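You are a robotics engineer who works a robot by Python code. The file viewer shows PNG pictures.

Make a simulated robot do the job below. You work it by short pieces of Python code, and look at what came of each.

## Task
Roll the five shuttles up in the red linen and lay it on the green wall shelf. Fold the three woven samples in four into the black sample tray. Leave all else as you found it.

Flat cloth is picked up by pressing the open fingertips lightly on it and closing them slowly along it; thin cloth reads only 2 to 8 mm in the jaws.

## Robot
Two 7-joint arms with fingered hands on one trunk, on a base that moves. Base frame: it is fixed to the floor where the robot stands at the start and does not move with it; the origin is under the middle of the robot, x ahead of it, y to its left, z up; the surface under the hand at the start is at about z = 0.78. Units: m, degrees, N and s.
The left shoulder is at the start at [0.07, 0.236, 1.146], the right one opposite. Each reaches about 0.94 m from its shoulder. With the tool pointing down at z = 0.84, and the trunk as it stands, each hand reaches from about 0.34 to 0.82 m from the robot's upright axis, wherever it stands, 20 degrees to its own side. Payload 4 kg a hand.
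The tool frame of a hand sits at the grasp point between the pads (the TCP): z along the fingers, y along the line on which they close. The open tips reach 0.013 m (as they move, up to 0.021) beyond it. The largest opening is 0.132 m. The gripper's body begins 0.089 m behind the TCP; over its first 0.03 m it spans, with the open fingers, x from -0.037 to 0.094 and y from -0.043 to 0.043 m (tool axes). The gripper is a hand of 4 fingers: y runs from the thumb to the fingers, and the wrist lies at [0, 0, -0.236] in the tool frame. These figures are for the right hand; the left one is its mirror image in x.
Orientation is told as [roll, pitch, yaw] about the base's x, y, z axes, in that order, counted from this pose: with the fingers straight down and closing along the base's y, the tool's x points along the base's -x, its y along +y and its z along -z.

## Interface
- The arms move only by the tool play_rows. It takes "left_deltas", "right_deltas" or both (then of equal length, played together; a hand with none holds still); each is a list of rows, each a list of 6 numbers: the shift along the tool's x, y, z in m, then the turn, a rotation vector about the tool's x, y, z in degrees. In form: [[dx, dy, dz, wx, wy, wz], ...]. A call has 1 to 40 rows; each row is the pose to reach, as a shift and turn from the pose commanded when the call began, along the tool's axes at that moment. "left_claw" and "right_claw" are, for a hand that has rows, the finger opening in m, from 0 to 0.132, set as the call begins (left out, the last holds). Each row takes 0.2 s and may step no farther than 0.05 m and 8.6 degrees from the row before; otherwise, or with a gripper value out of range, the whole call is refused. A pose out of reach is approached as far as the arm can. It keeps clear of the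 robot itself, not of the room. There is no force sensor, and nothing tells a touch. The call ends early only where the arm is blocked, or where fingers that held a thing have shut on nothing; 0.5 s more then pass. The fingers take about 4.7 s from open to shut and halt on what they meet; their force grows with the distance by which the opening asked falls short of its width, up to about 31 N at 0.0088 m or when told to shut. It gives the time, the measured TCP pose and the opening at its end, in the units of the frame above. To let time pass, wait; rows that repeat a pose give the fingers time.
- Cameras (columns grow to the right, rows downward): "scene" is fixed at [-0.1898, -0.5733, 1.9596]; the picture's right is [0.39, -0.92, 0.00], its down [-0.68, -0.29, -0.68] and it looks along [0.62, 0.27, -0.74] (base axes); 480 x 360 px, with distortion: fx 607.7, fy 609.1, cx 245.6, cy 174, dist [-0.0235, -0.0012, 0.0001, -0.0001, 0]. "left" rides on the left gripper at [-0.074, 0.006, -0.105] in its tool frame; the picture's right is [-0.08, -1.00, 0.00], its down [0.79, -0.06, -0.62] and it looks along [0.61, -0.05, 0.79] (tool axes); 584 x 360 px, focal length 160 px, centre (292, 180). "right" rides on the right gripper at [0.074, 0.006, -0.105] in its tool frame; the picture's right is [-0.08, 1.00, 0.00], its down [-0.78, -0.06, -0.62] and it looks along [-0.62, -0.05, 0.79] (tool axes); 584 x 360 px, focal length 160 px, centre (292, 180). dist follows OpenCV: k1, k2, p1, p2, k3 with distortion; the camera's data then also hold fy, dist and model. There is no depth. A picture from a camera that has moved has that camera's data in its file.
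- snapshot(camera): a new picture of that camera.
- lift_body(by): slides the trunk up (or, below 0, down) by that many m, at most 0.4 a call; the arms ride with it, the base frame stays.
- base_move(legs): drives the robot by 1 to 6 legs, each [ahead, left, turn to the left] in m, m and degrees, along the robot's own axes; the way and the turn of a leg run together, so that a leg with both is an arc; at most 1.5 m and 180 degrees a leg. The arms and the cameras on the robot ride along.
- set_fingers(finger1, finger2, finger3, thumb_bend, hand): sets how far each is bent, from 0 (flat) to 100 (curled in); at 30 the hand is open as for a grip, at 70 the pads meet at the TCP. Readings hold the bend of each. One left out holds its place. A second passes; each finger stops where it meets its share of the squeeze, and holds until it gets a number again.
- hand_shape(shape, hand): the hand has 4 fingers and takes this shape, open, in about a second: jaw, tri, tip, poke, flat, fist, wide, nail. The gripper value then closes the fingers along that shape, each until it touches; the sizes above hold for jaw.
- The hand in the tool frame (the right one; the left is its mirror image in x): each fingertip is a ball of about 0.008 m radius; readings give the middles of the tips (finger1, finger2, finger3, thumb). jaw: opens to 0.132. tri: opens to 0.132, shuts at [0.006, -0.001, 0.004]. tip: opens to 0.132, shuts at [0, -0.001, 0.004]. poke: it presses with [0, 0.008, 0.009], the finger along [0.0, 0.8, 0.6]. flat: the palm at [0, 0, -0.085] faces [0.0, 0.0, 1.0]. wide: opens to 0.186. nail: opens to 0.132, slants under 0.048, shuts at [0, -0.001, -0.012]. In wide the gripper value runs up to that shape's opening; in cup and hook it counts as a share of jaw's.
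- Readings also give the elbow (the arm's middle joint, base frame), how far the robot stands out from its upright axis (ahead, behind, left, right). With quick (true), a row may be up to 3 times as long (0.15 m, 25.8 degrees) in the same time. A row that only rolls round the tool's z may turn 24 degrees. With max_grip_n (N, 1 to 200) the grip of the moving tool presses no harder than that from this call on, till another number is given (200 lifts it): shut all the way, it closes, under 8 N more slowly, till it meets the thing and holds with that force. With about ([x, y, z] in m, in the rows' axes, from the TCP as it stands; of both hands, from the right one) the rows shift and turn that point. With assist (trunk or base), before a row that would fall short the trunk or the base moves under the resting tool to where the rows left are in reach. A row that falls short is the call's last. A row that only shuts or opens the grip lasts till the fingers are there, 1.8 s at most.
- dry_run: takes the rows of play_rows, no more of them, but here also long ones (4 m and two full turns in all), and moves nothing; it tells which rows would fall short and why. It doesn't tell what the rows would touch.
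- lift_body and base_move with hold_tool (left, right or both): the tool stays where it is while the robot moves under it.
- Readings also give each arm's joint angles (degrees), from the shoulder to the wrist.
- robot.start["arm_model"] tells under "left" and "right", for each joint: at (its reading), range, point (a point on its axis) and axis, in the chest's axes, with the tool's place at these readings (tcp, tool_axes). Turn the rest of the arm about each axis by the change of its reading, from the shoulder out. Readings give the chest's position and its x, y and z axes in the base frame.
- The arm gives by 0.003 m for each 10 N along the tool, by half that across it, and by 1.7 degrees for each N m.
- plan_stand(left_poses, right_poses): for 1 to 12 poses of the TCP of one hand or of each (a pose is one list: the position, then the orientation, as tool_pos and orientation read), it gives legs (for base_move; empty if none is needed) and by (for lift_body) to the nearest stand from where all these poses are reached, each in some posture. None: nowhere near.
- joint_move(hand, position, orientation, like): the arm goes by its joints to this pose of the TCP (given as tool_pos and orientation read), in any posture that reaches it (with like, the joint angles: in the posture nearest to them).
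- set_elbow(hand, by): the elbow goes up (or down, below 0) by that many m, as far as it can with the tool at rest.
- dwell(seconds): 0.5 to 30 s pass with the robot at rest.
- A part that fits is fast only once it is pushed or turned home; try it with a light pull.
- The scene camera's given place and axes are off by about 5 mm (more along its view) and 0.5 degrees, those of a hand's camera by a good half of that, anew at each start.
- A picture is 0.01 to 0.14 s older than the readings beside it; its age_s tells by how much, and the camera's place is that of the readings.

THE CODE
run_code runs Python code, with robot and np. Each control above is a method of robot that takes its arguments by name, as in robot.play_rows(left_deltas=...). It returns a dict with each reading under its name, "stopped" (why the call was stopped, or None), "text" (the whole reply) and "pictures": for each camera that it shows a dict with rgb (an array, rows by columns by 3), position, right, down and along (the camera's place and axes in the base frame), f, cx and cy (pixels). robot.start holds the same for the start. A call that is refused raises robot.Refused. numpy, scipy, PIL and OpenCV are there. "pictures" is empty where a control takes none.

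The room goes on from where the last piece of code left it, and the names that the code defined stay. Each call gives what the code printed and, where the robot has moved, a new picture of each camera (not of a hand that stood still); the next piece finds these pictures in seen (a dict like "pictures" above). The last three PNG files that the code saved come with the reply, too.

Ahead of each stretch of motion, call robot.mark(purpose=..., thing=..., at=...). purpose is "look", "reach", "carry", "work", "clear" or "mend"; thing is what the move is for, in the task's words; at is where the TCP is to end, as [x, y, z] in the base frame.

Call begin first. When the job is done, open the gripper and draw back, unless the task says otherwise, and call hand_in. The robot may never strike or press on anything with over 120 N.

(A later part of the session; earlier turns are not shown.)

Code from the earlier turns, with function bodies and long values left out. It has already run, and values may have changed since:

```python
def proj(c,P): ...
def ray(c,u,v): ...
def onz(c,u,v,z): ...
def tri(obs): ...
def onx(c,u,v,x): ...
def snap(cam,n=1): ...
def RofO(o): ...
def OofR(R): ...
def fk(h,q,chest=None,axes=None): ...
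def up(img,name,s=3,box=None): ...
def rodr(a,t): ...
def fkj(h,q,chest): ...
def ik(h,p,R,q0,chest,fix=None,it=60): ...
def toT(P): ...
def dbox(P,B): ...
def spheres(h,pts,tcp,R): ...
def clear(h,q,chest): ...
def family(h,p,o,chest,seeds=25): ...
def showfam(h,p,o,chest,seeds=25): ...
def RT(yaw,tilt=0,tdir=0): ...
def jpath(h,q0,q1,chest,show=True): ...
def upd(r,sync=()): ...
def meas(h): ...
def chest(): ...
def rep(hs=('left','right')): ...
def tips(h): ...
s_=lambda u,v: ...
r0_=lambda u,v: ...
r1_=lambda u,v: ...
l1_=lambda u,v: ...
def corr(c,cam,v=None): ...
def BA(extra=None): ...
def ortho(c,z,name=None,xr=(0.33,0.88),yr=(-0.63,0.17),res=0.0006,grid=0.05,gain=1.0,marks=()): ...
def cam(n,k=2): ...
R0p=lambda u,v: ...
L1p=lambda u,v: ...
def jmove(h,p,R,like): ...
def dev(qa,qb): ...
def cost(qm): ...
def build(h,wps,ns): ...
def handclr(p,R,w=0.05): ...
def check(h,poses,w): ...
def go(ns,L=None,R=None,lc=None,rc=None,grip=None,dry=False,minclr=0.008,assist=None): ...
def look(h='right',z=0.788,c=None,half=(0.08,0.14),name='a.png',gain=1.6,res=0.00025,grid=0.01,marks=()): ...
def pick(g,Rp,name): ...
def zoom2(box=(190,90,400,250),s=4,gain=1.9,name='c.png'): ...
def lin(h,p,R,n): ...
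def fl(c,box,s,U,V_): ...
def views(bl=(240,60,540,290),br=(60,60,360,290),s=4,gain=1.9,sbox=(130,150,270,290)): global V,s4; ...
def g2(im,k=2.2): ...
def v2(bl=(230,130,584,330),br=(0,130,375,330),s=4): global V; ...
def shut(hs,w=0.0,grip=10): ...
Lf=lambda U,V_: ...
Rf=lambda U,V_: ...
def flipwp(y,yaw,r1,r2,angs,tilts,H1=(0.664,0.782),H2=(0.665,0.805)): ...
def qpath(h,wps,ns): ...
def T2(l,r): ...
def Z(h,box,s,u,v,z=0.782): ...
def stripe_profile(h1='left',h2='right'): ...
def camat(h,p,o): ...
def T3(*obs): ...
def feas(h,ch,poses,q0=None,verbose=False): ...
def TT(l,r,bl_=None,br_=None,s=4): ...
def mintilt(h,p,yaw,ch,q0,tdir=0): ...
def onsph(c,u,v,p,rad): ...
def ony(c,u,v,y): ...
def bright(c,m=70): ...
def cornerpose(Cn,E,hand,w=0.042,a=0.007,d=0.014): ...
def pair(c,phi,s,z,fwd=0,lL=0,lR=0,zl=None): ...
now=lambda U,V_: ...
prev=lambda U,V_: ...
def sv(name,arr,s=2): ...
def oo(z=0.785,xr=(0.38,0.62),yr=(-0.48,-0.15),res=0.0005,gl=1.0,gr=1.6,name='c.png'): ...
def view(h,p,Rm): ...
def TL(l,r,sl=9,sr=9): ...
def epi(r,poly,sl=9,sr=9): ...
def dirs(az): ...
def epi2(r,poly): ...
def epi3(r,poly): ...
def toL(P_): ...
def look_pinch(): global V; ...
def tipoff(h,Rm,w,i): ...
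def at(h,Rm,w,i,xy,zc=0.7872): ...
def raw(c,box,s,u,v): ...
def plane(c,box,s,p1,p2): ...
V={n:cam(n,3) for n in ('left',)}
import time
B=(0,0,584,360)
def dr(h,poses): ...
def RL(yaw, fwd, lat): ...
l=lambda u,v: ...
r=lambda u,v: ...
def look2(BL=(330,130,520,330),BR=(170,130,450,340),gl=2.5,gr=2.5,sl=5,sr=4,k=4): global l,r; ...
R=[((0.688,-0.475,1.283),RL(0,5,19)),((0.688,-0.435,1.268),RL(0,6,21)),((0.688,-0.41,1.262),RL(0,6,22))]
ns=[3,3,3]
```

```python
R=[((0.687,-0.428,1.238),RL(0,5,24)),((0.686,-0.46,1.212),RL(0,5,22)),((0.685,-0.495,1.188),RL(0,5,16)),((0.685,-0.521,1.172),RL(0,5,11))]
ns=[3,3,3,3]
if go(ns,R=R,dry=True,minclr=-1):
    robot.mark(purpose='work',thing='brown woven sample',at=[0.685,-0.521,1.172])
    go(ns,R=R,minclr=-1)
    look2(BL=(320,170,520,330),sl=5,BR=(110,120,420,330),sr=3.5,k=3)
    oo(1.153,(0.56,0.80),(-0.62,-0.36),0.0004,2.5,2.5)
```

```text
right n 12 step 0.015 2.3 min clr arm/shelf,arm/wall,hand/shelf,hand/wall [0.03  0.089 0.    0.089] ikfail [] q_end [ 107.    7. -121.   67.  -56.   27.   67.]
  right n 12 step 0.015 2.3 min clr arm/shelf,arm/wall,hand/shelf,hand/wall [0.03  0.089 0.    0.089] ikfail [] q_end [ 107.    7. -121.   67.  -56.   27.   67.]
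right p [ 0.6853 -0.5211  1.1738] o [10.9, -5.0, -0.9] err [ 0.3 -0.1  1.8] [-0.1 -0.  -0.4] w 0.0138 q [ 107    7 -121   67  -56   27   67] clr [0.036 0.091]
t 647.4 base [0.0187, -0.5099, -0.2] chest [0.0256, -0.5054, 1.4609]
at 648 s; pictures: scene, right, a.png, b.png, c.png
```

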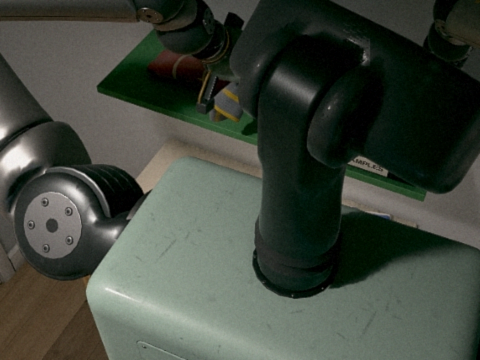

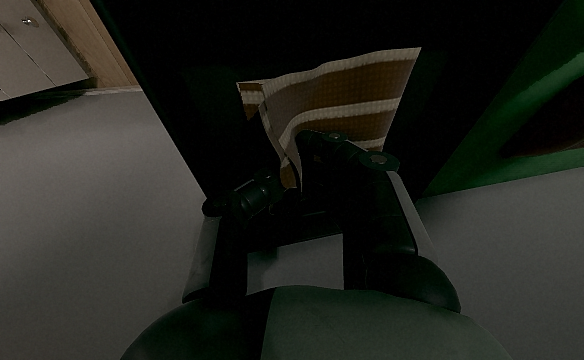

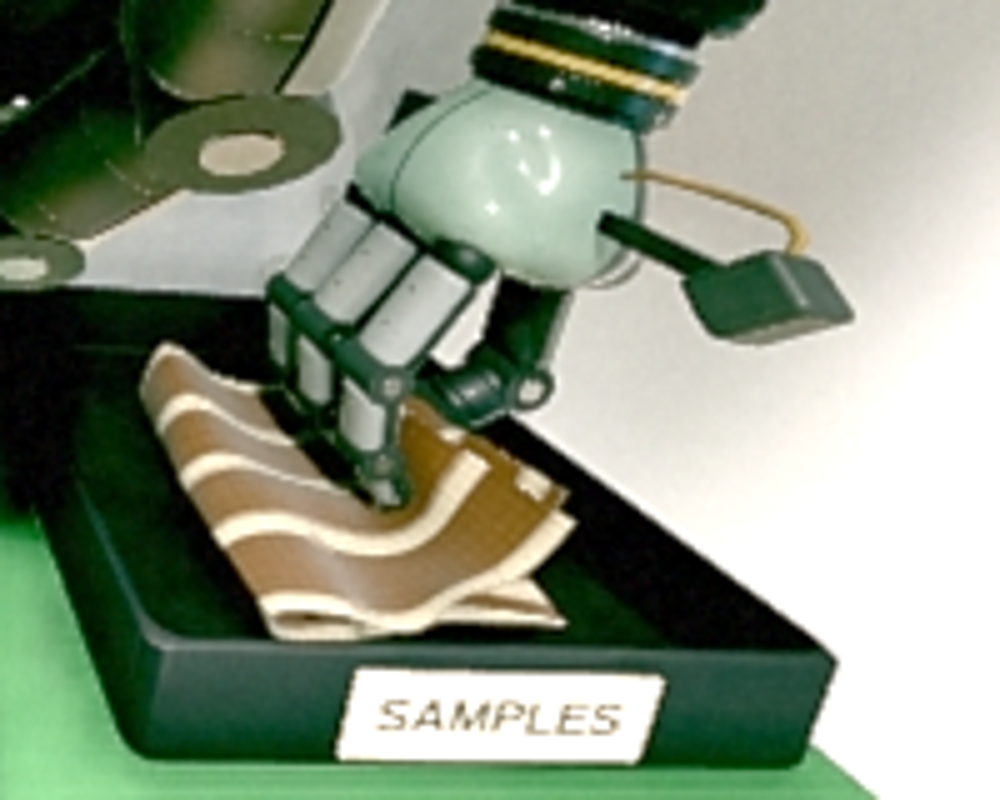

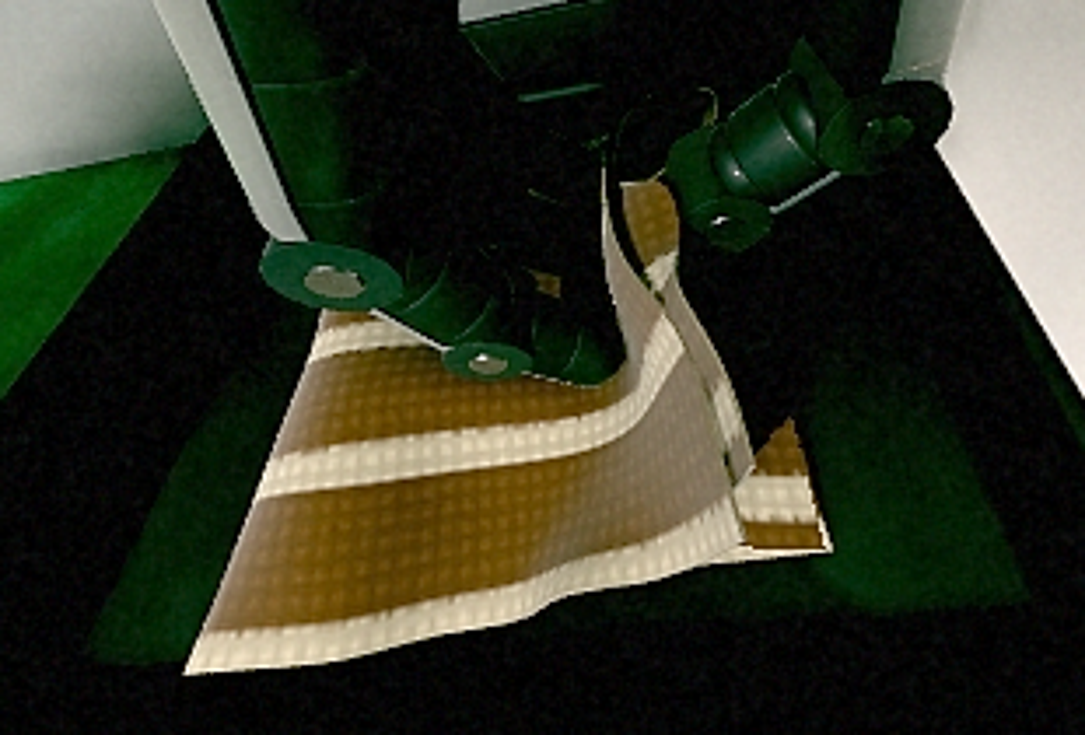

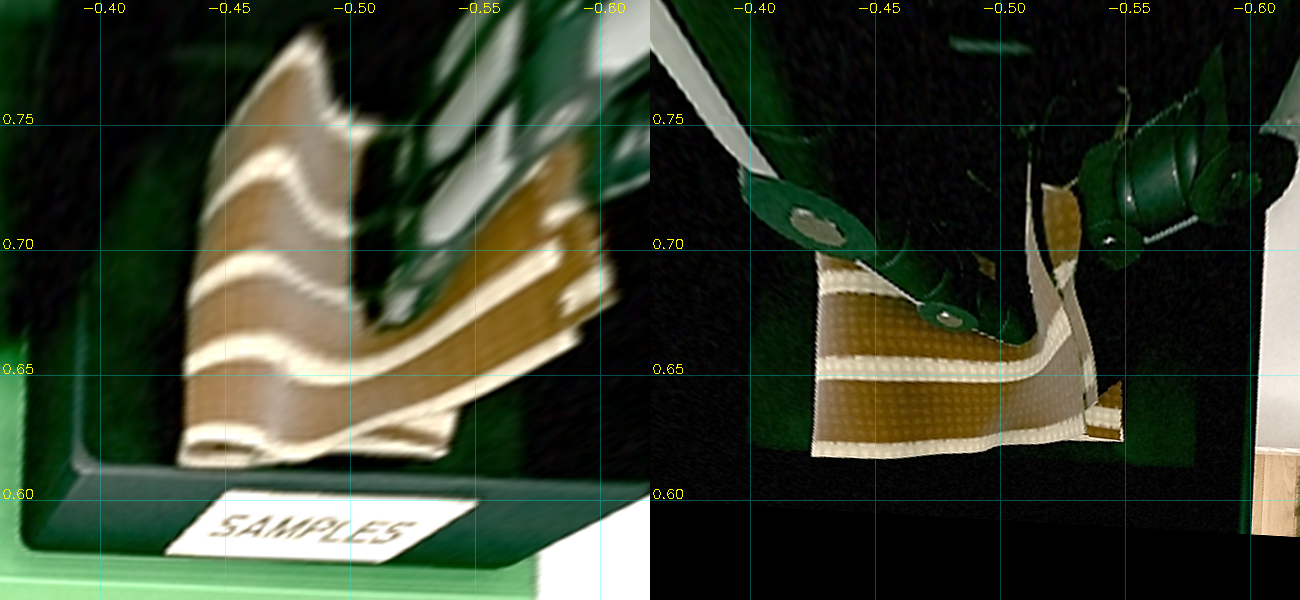

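```python
robot.mark(purpose='clear',thing='brown woven sample',at=[0.68,-0.515,1.235])
R=[((0.685,-0.523,1.175),RL(0,5,10)),((0.685,-0.527,1.186),RL(0,5,7)),((0.68,-0.52,1.235),RL(0,6,6))]
go([3,5,3],R=R,rc=0.052,minclr=-1)
look2(BL=(320,170,520,330),sl=5,BR=(130,120,440,350),sr=3.5,k=3)
oo(1.153,(0.56,0.80),(-0.62,-0.36),0.0004,2.5,2.5)
```

```text
right n 11 step 0.023 0.7 min clr arm/shelf,arm/wall,hand/shelf,hand/wall [0.031 0.089 0.    0.088] ikfail [] q_end [ 114.    3. -122.   66.  -63.   32.   67.]
right p [ 0.6799 -0.5202  1.2373] o [5.7, -6.2, -0.4] err [-0.1 -0.2  2.3] [-0.3 -0.2 -0.1] w 0.052 q [ 114    3 -121   66  -64   30   66] clr [0.101 0.099]
t 650.2 base [0.0186, -0.5099, -0.2] chest [0.0255, -0.5053, 1.4609]
at 650 s; pictures: scene, right, a.png, b.png, c.png
```

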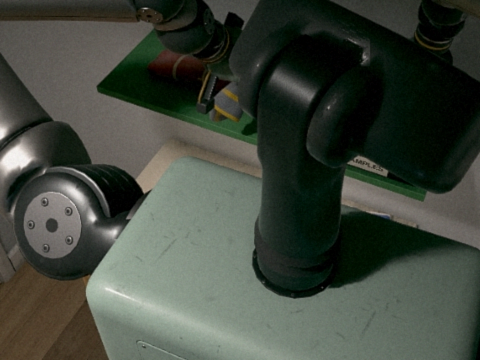

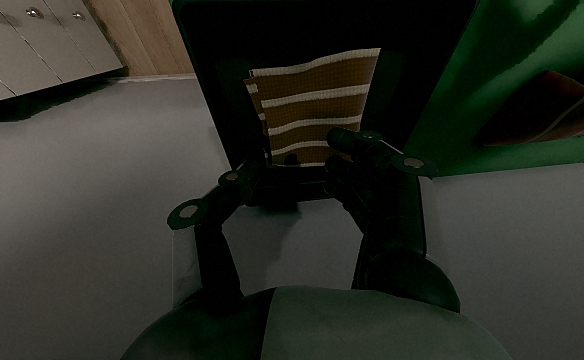

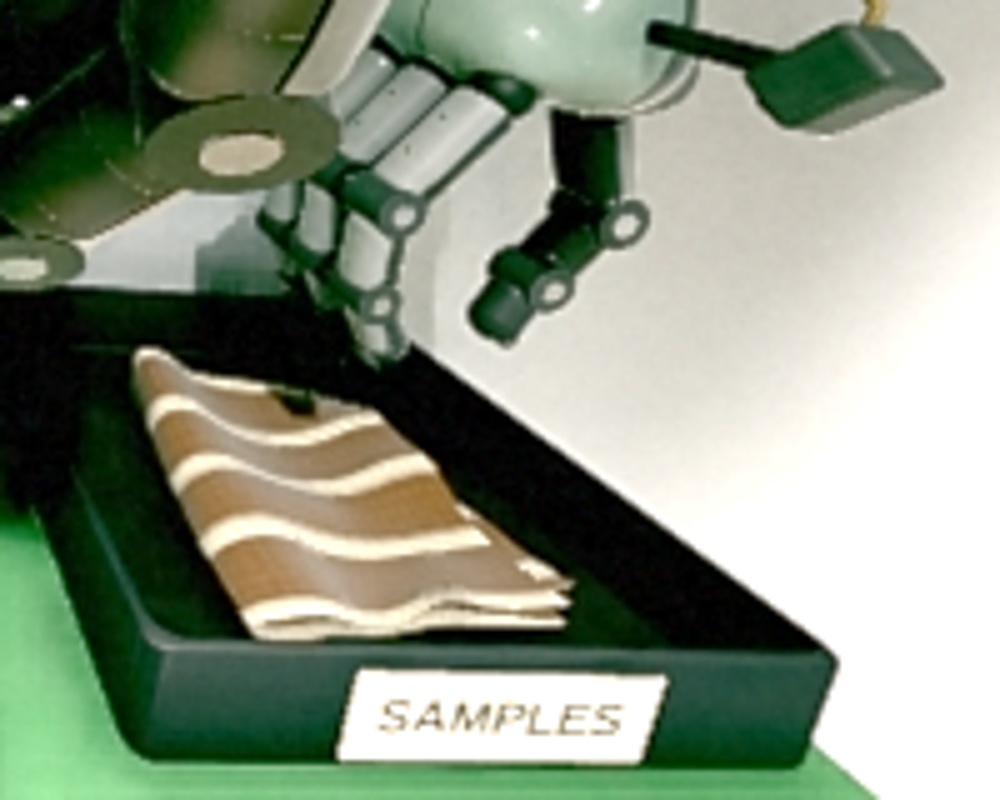

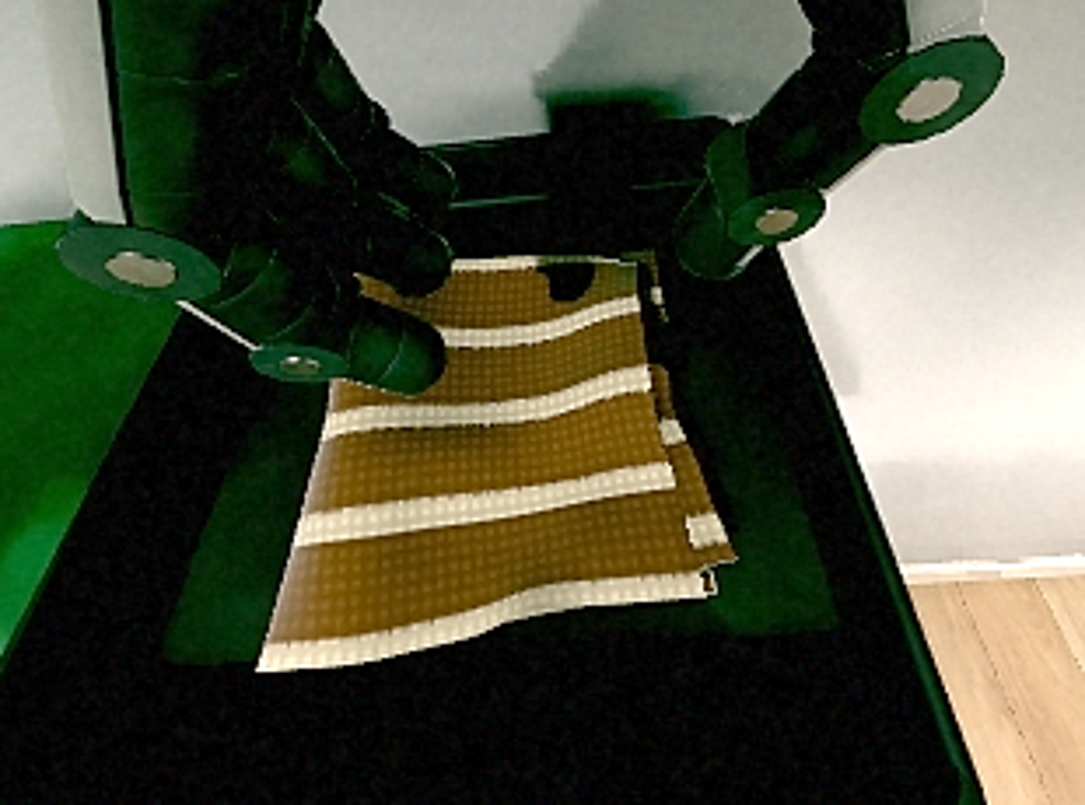

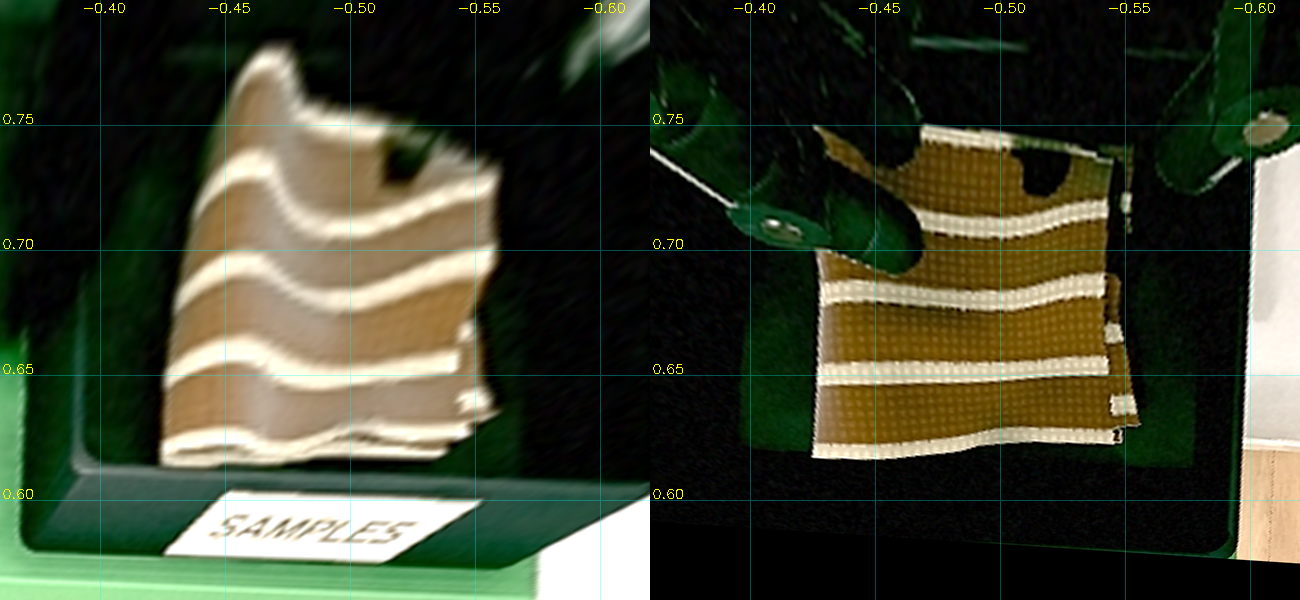

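```python
L=[((0.515,-0.28,1.25),RT(165,36,-14)),((0.495,-0.30,1.13),RT(148,26,-18)),((0.485,-0.32,1.03),RT(125,15,-20)),((0.48,-0.335,0.97),RT(100,7,-20))]
R=[((0.61,-0.53,1.265),RT(4,14,35)),((0.515,-0.545,1.22),RT(20,22,55)),((0.485,-0.56,1.08),RT(50,24,75)),((0.48,-0.56,0.96),RT(80,26,85))]
ns=[3,4,5,5]
if go(ns,L=L,R=R,rc=0.09,dry=True):
    robot.mark(purpose='mend',thing='gray woven sample',at=[0.48,-0.335,0.97])
    go(ns,L=L,R=R,rc=0.09)
    time.sleep(0.5)
    look2(BL=(130,120,440,360),sl=3.5,BR=(170,100,420,330),sr=4,k=3,gl=1.2,gr=1.5)
```

```text
left n 17 step 0.036 6.9 min clr arm/shelf,arm/wall,hand/shelf,hand/wall [0.071 0.298 0.044 0.247] ikfail [] q_end [  96.   31. -135.  111.  -45.  -15.   -6.]
  right n 17 step 0.032 7.8 min clr arm/shelf,arm/wall,hand/shelf,hand/wall [0.048 0.11  0.011 0.104] ikfail [] q_end [  90.   30. -133.  105.  -22.   -3.  -12.]
  left n 17 step 0.036 6.9 min clr arm/shelf,arm/wall,hand/shelf,hand/wall [0.071 0.298 0.044 0.247] ikfail [] q_end [  96.   31. -135.  111.  -45.  -15.   -6.]
  right n 17 step 0.032 7.8 min clr arm/shelf,arm/wall,hand/shelf,hand/wall [0.048 0.11  0.011 0.104] ikfail [] q_end [  90.   30. -133.  105.  -22.   -3.  -12.]
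left p [ 0.48   -0.3364  0.9712] o [-6.3, 3.6, 99.9] err [ 0.  -1.4  1.2] [-0.1 -0.2  0.1] w 0.0 q [  89   36 -124  111  -52  -18   -9] clr [0.074 0.306]
right p [ 0.4809 -0.5604  0.9619] o [2.6, -25.8, 79.0] err [ 0.9 -0.4  1.9] [-0.1  0.2 -0.4] w 0.0862 q [  84   33 -124  104  -29   -5  -16] clr [0.055 0.287]
t 654.9 base [0.0187, -0.5099, -0.2] chest [0.0257, -0.507, 1.4597]
at 655 s; pictures: scene, right, left, a.png, b.png
```

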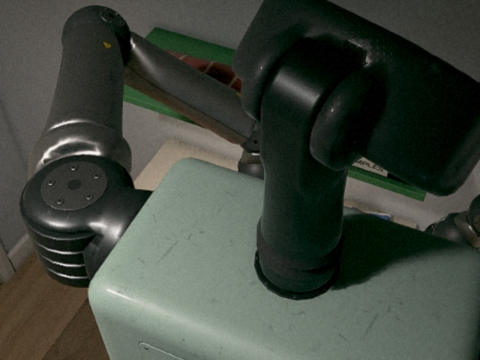

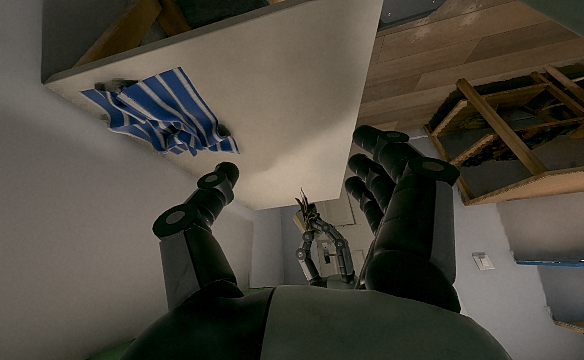

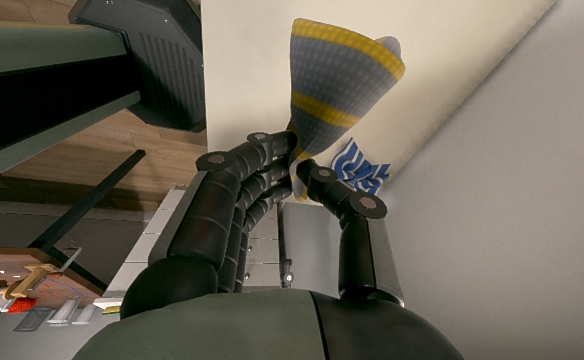

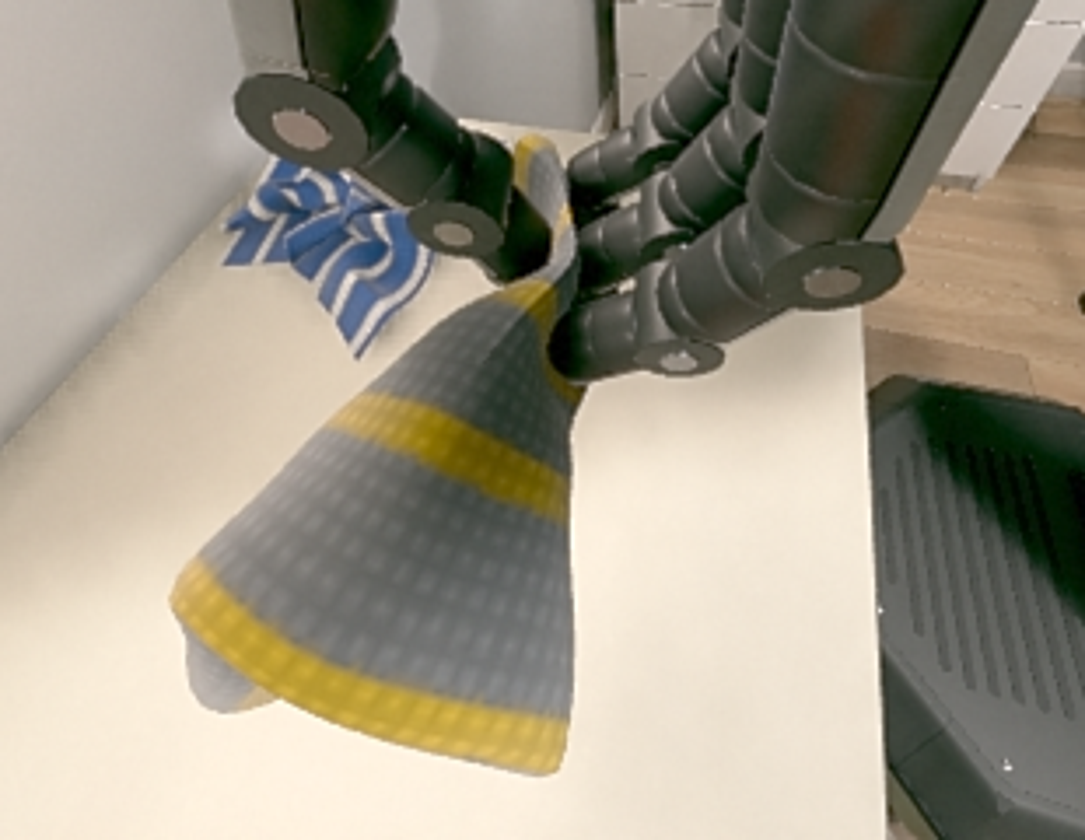

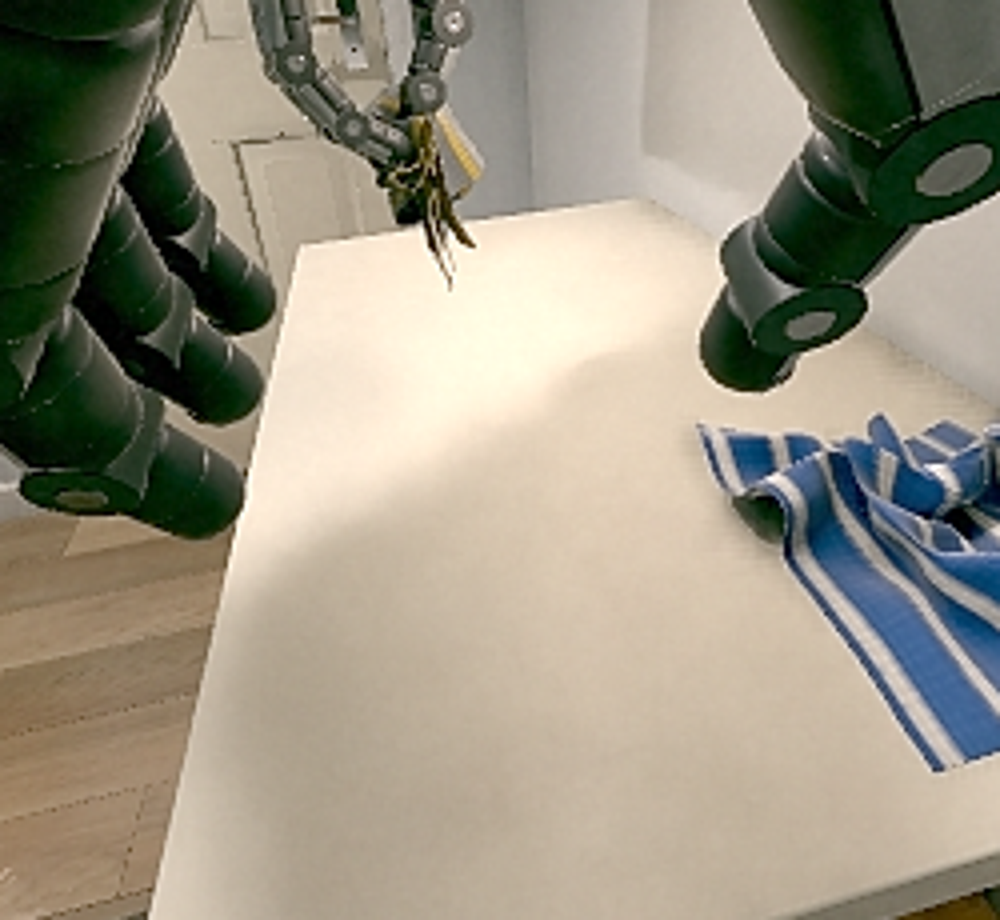

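```python
look2(BL=(160,140,320,360),sl=4,BR=(255,110,305,180),sr=14,k=6,gl=1.0,gr=1.2)
print(V['left']['position'],V['right']['position'])
```

```text
[ 0.45153819 -0.26231808  1.06814635] [ 0.46195029 -0.67100302  1.02504288]
at 655 s; pictures: a.png, b.png
```

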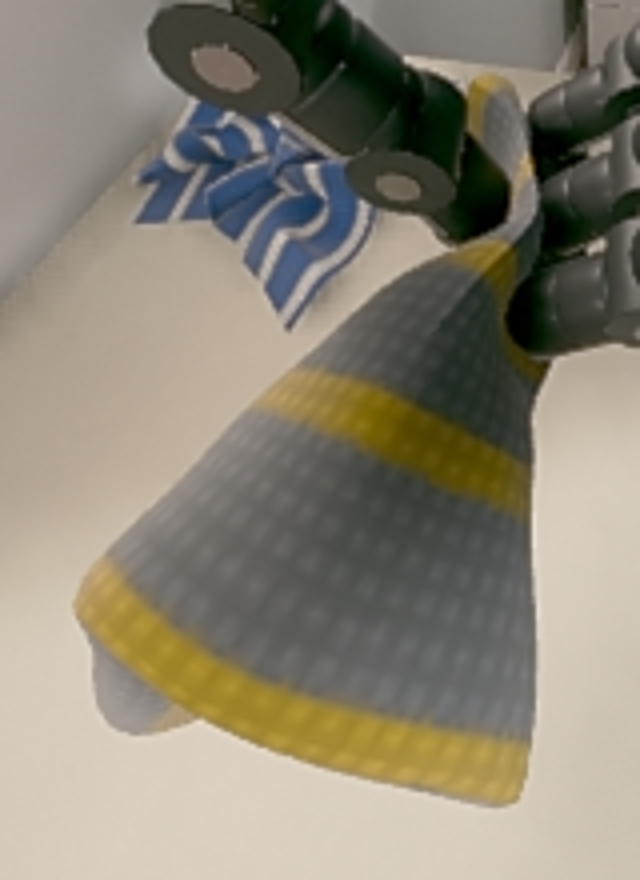

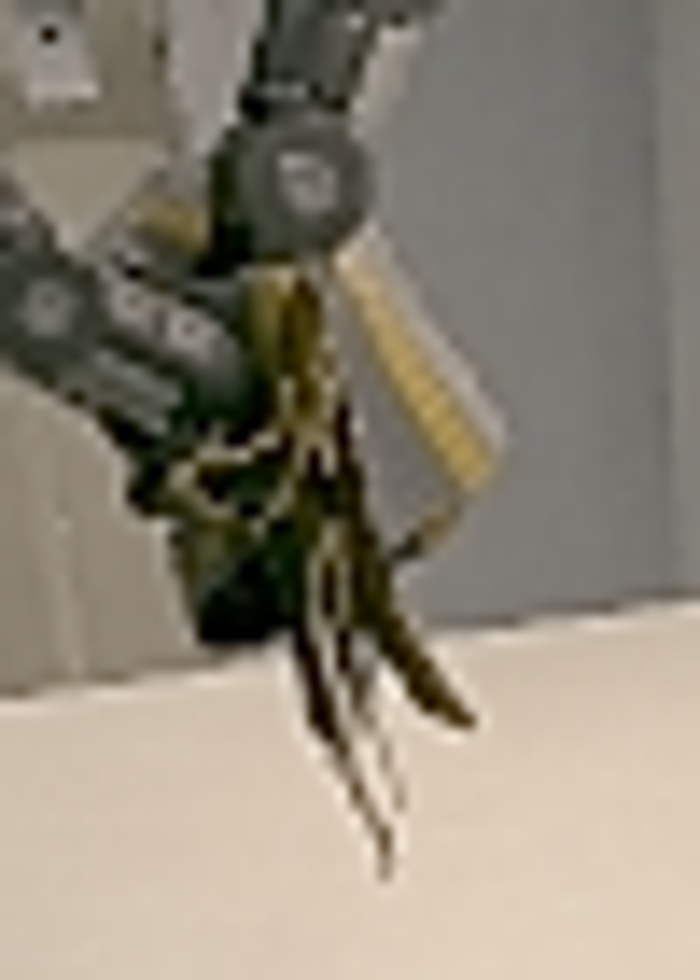

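```python
L=[((0.462,-0.37,0.905),RT(92,3,0)),((0.465,-0.38,0.872),RT(90,2,0)),((0.492,-0.38,0.85),RT(90,2,0))]
R=[((0.48,-0.535,0.89),RT(86,32,88)),((0.48,-0.52,0.855),RT(88,36,88)),None]
ns=[4,3,3]
if go(ns,L=L,R=R,dry=True):
    robot.mark(purpose='mend',thing='gray woven sample',at=[0.492,-0.38,0.85])
    go(ns,L=L,R=R)
    look2(BL=(150,130,400,360),sl=4,BR=(230,110,350,220),sr=8,k=4,gl=1.0,gr=1.2)
```

```text
left n 10 step 0.025 3.1 min clr arm/shelf,arm/wall,hand/shelf,hand/wall [0.041 0.278 0.089 0.279] ikfail [] q_end [  76.   19. -128.   85.  -46.  -11.  -23.]
  right n 10 step 0.025 2.8 min clr arm/shelf,arm/wall,hand/shelf,hand/wall [0.057 0.286 0.09  0.264] ikfail [] q_end [  68.   26. -126.   84.  -12.    5.  -33.]
  left n 10 step 0.025 3.1 min clr arm/shelf,arm/wall,hand/shelf,hand/wall [0.041 0.278 0.089 0.279] ikfail [] q_end [  76.   19. -128.   85.  -46.  -11.  -23.]
  right n 10 step 0.025 2.8 min clr arm/shelf,arm/wall,hand/shelf,hand/wall [0.057 0.286 0.09  0.264] ikfail [] q_end [  68.   26. -126.   84.  -12.    5.  -33.]
left p [ 0.4925 -0.3806  0.8508] o [-2.1, 0.0, 90.1] err [ 0.5 -0.6  0.8] [ 0.  -0.1  0.1] w 0.0 q [  74   20 -124   84  -48  -14  -25] clr [0.042 0.278]
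right p [ 0.4818 -0.5208  0.8571] o [-0.1, -36.0, 87.7] err [ 1.8 -0.8  2.1] [-0.  -0.1 -0.4] w 0.0862 q [  66   27 -123   84  -14    4  -36] clr [0.085 0.285]
t 657.9 base [0.0187, -0.5099, -0.2] chest [0.0258, -0.5078, 1.4606]
at 658 s; pictures: scene, right, left, a.png, b.png
```

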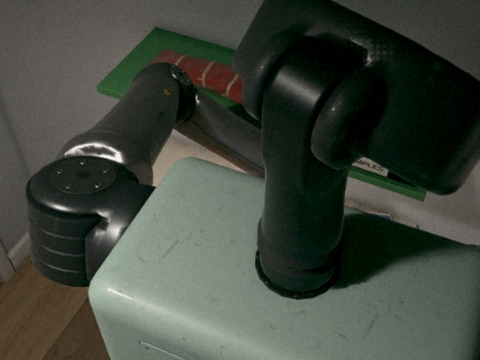

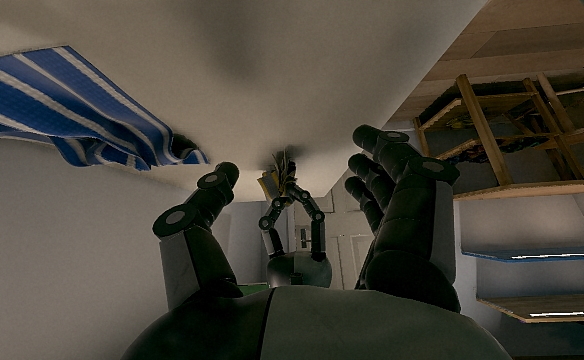

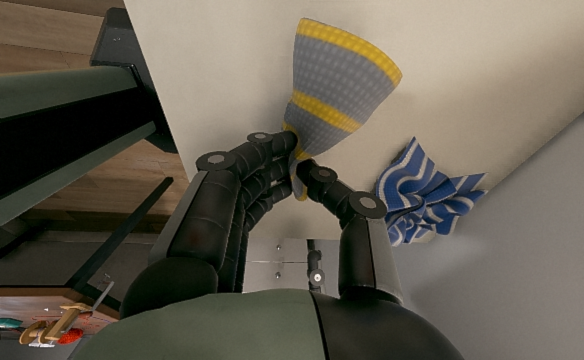

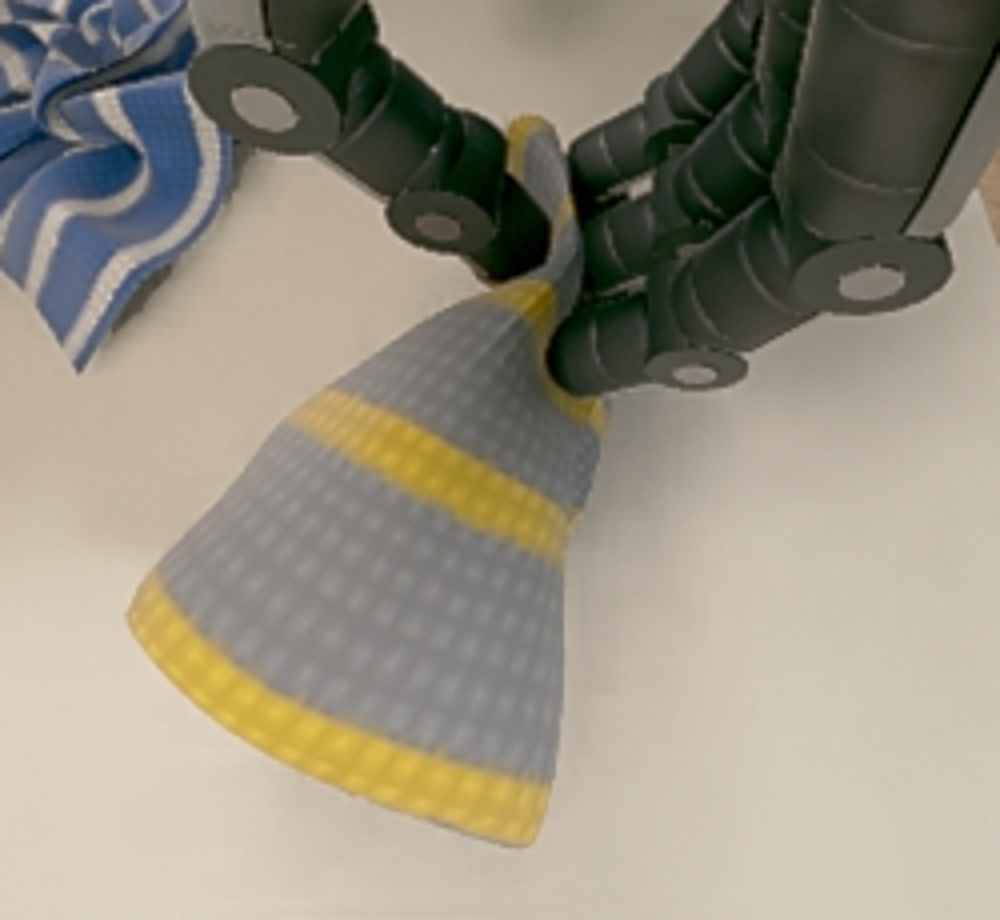

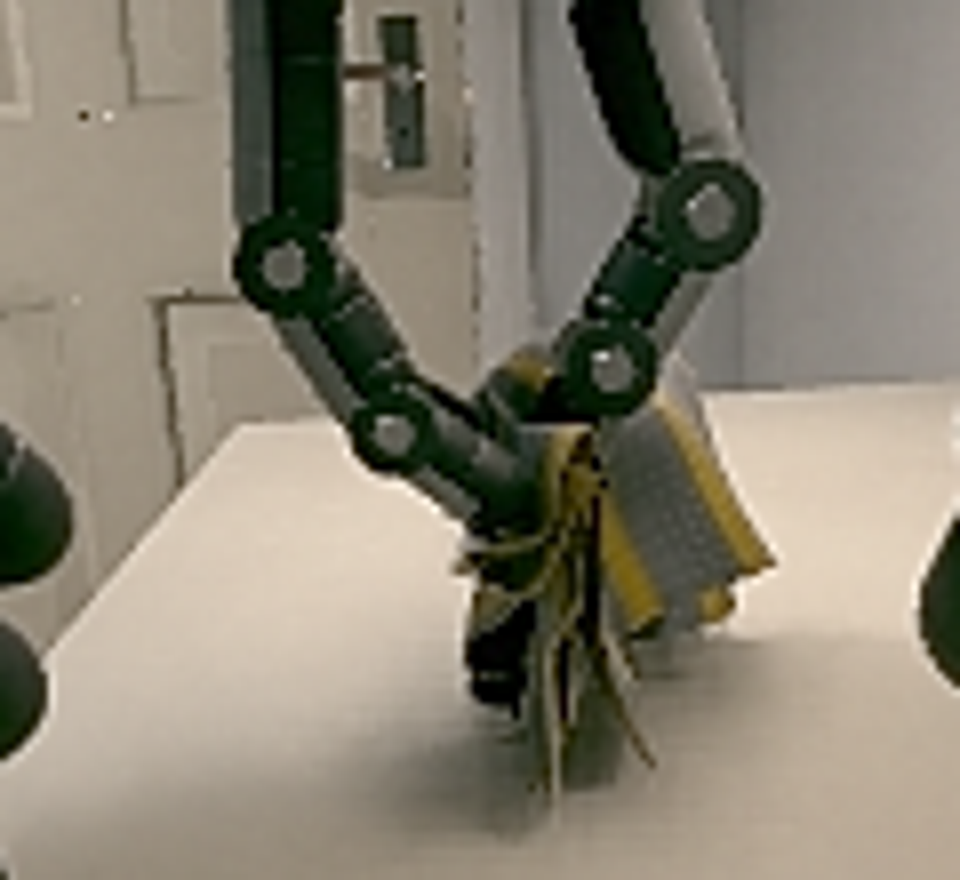

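```python
L=[((0.504,-0.38,0.843),RT(90,2,0)),((0.508,-0.38,0.832),RT(90,2,0))]
go([2,2],L=L)
look2(BL=(150,130,400,360),sl=4,BR=(240,120,360,230),sr=8,k=4,gl=1.0,gr=1.2)
```

```text
left n 4 step 0.008 0.0 min clr arm/shelf,arm/wall,hand/shelf,hand/wall [0.025 0.264 0.189 0.263] ikfail [] q_end [  72.   18. -125.   77.  -47.  -11.  -28.]
left p [ 0.5092 -0.3802  0.8332] o [-2.1, 0.0, 90.1] err [ 1.2 -0.2  1.2] [ 0.  -0.1  0.1] w 0.0 q [  72   18 -124   78  -47  -11  -28] clr [0.025 0.264]
t 659.1 base [0.0187, -0.5099, -0.2] chest [0.0258, -0.5078, 1.4606]
at 659 s; pictures: scene, left, a.png, b.png
```

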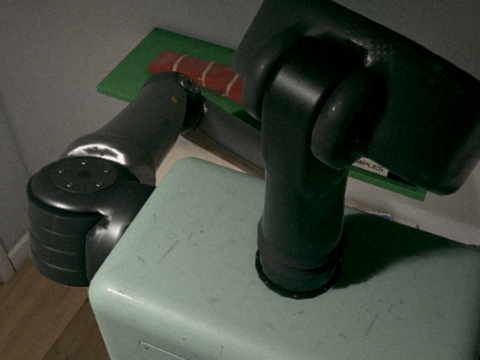

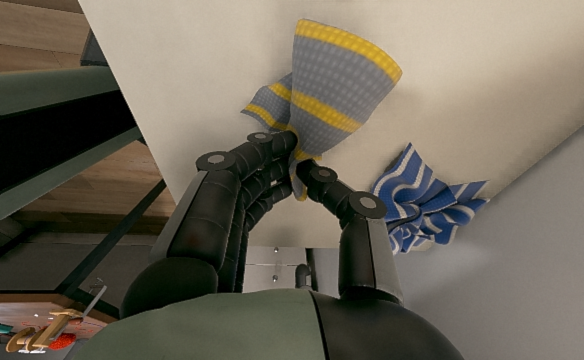

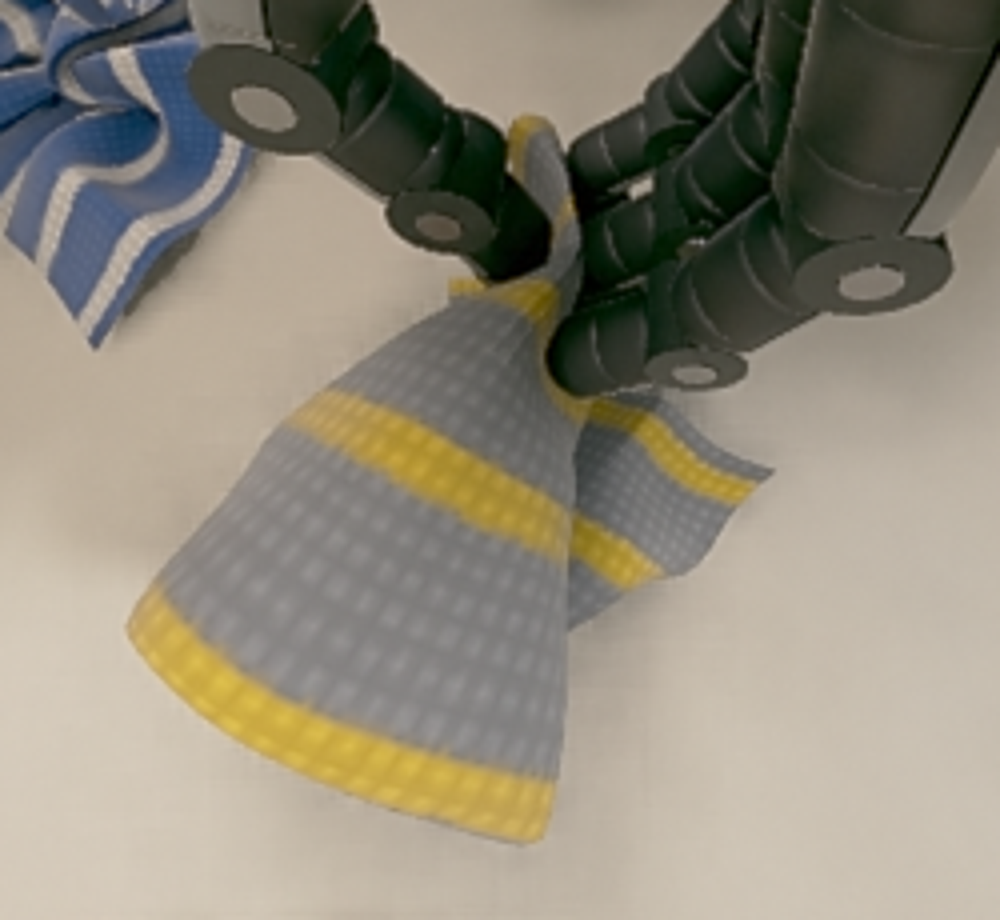

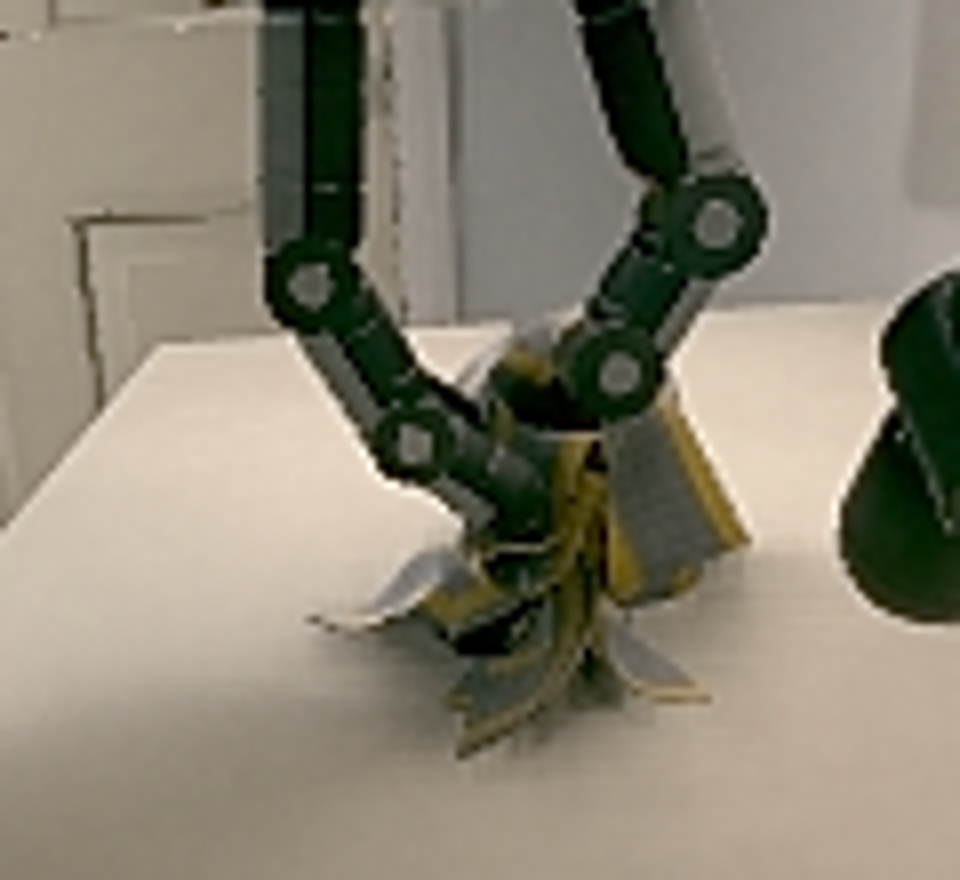

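```python
go([3,2],L=[((0.506,-0.38,0.805),RT(90,2,0)),((0.505,-0.38,0.797),RT(90,2,0))])
go([8],L=[((0.505,-0.38,0.7965),RT(90,2,0))],lc=0.055)
go([3],L=[((0.495,-0.37,0.86),RT(90,2,0))])
look2(BL=(150,130,400,360),sl=4,BR=(220,130,380,250),sr=6,k=4,gl=1.0,gr=1.2)
oo(0.787,(0.38,0.62),(-0.48,-0.22),0.0004,1.0,1.2)
```

```text
left n 5 step 0.012 0.0 min clr arm/shelf,arm/wall,hand/shelf,hand/wall [0.025 0.265 0.209 0.263] ikfail [] q_end [  68.   15. -126.   71.  -44.  -10.  -31.]
left p [ 0.5064 -0.3816  0.8004] o [-2.3, 0.0, 90.0] err [ 1.4 -1.6  3.4] [-0.  -0.3 -0. ] w 0.0 q [  66   17 -122   71  -45  -12  -33] clr [0.029 0.268]
t 660.5 base [0.0187, -0.5099, -0.2] chest [0.0248, -0.5082, 1.4606]
  left n 8 step 0.000 0.0 min clr arm/shelf,arm/wall,hand/shelf,hand/wall [0.029 0.267 0.238 0.264] ikfail [] q_end [  66.   16. -122.   70.  -45.  -11.  -33.]
left p [ 0.506  -0.3802  0.7979] o [-2.1, 0.0, 90.1] err [ 1.  -0.2  1.4] [ 0.  -0.1  0.1] w 0.0465 q [  66   17 -122   71  -45  -12  -33] clr [0.029 0.267]
t 662.9 base [0.0187, -0.5099, -0.2] chest [0.0261, -0.5075, 1.4605]
  left n 3 step 0.031 0.0 min clr arm/shelf,arm/wall,hand/shelf,hand/wall [0.029 0.268 0.178 0.268] ikfail [] q_end [  73.   23. -120.   85.  -51.  -14.  -28.]
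left p [ 0.4959 -0.3704  0.8611] o [-2.2, 0.0, 90.1] err [ 0.9 -0.4  1.1] [ 0.  -0.2  0.1] w 0.0554 q [  73   24 -120   86  -51  -15  -28] clr [0.041 0.274]
t 664.0 base [0.0187, -0.5099, -0.2] chest [0.026, -0.5073, 1.4605]
at 664 s; pictures: scene, left, a.png, b.png, c.png
```

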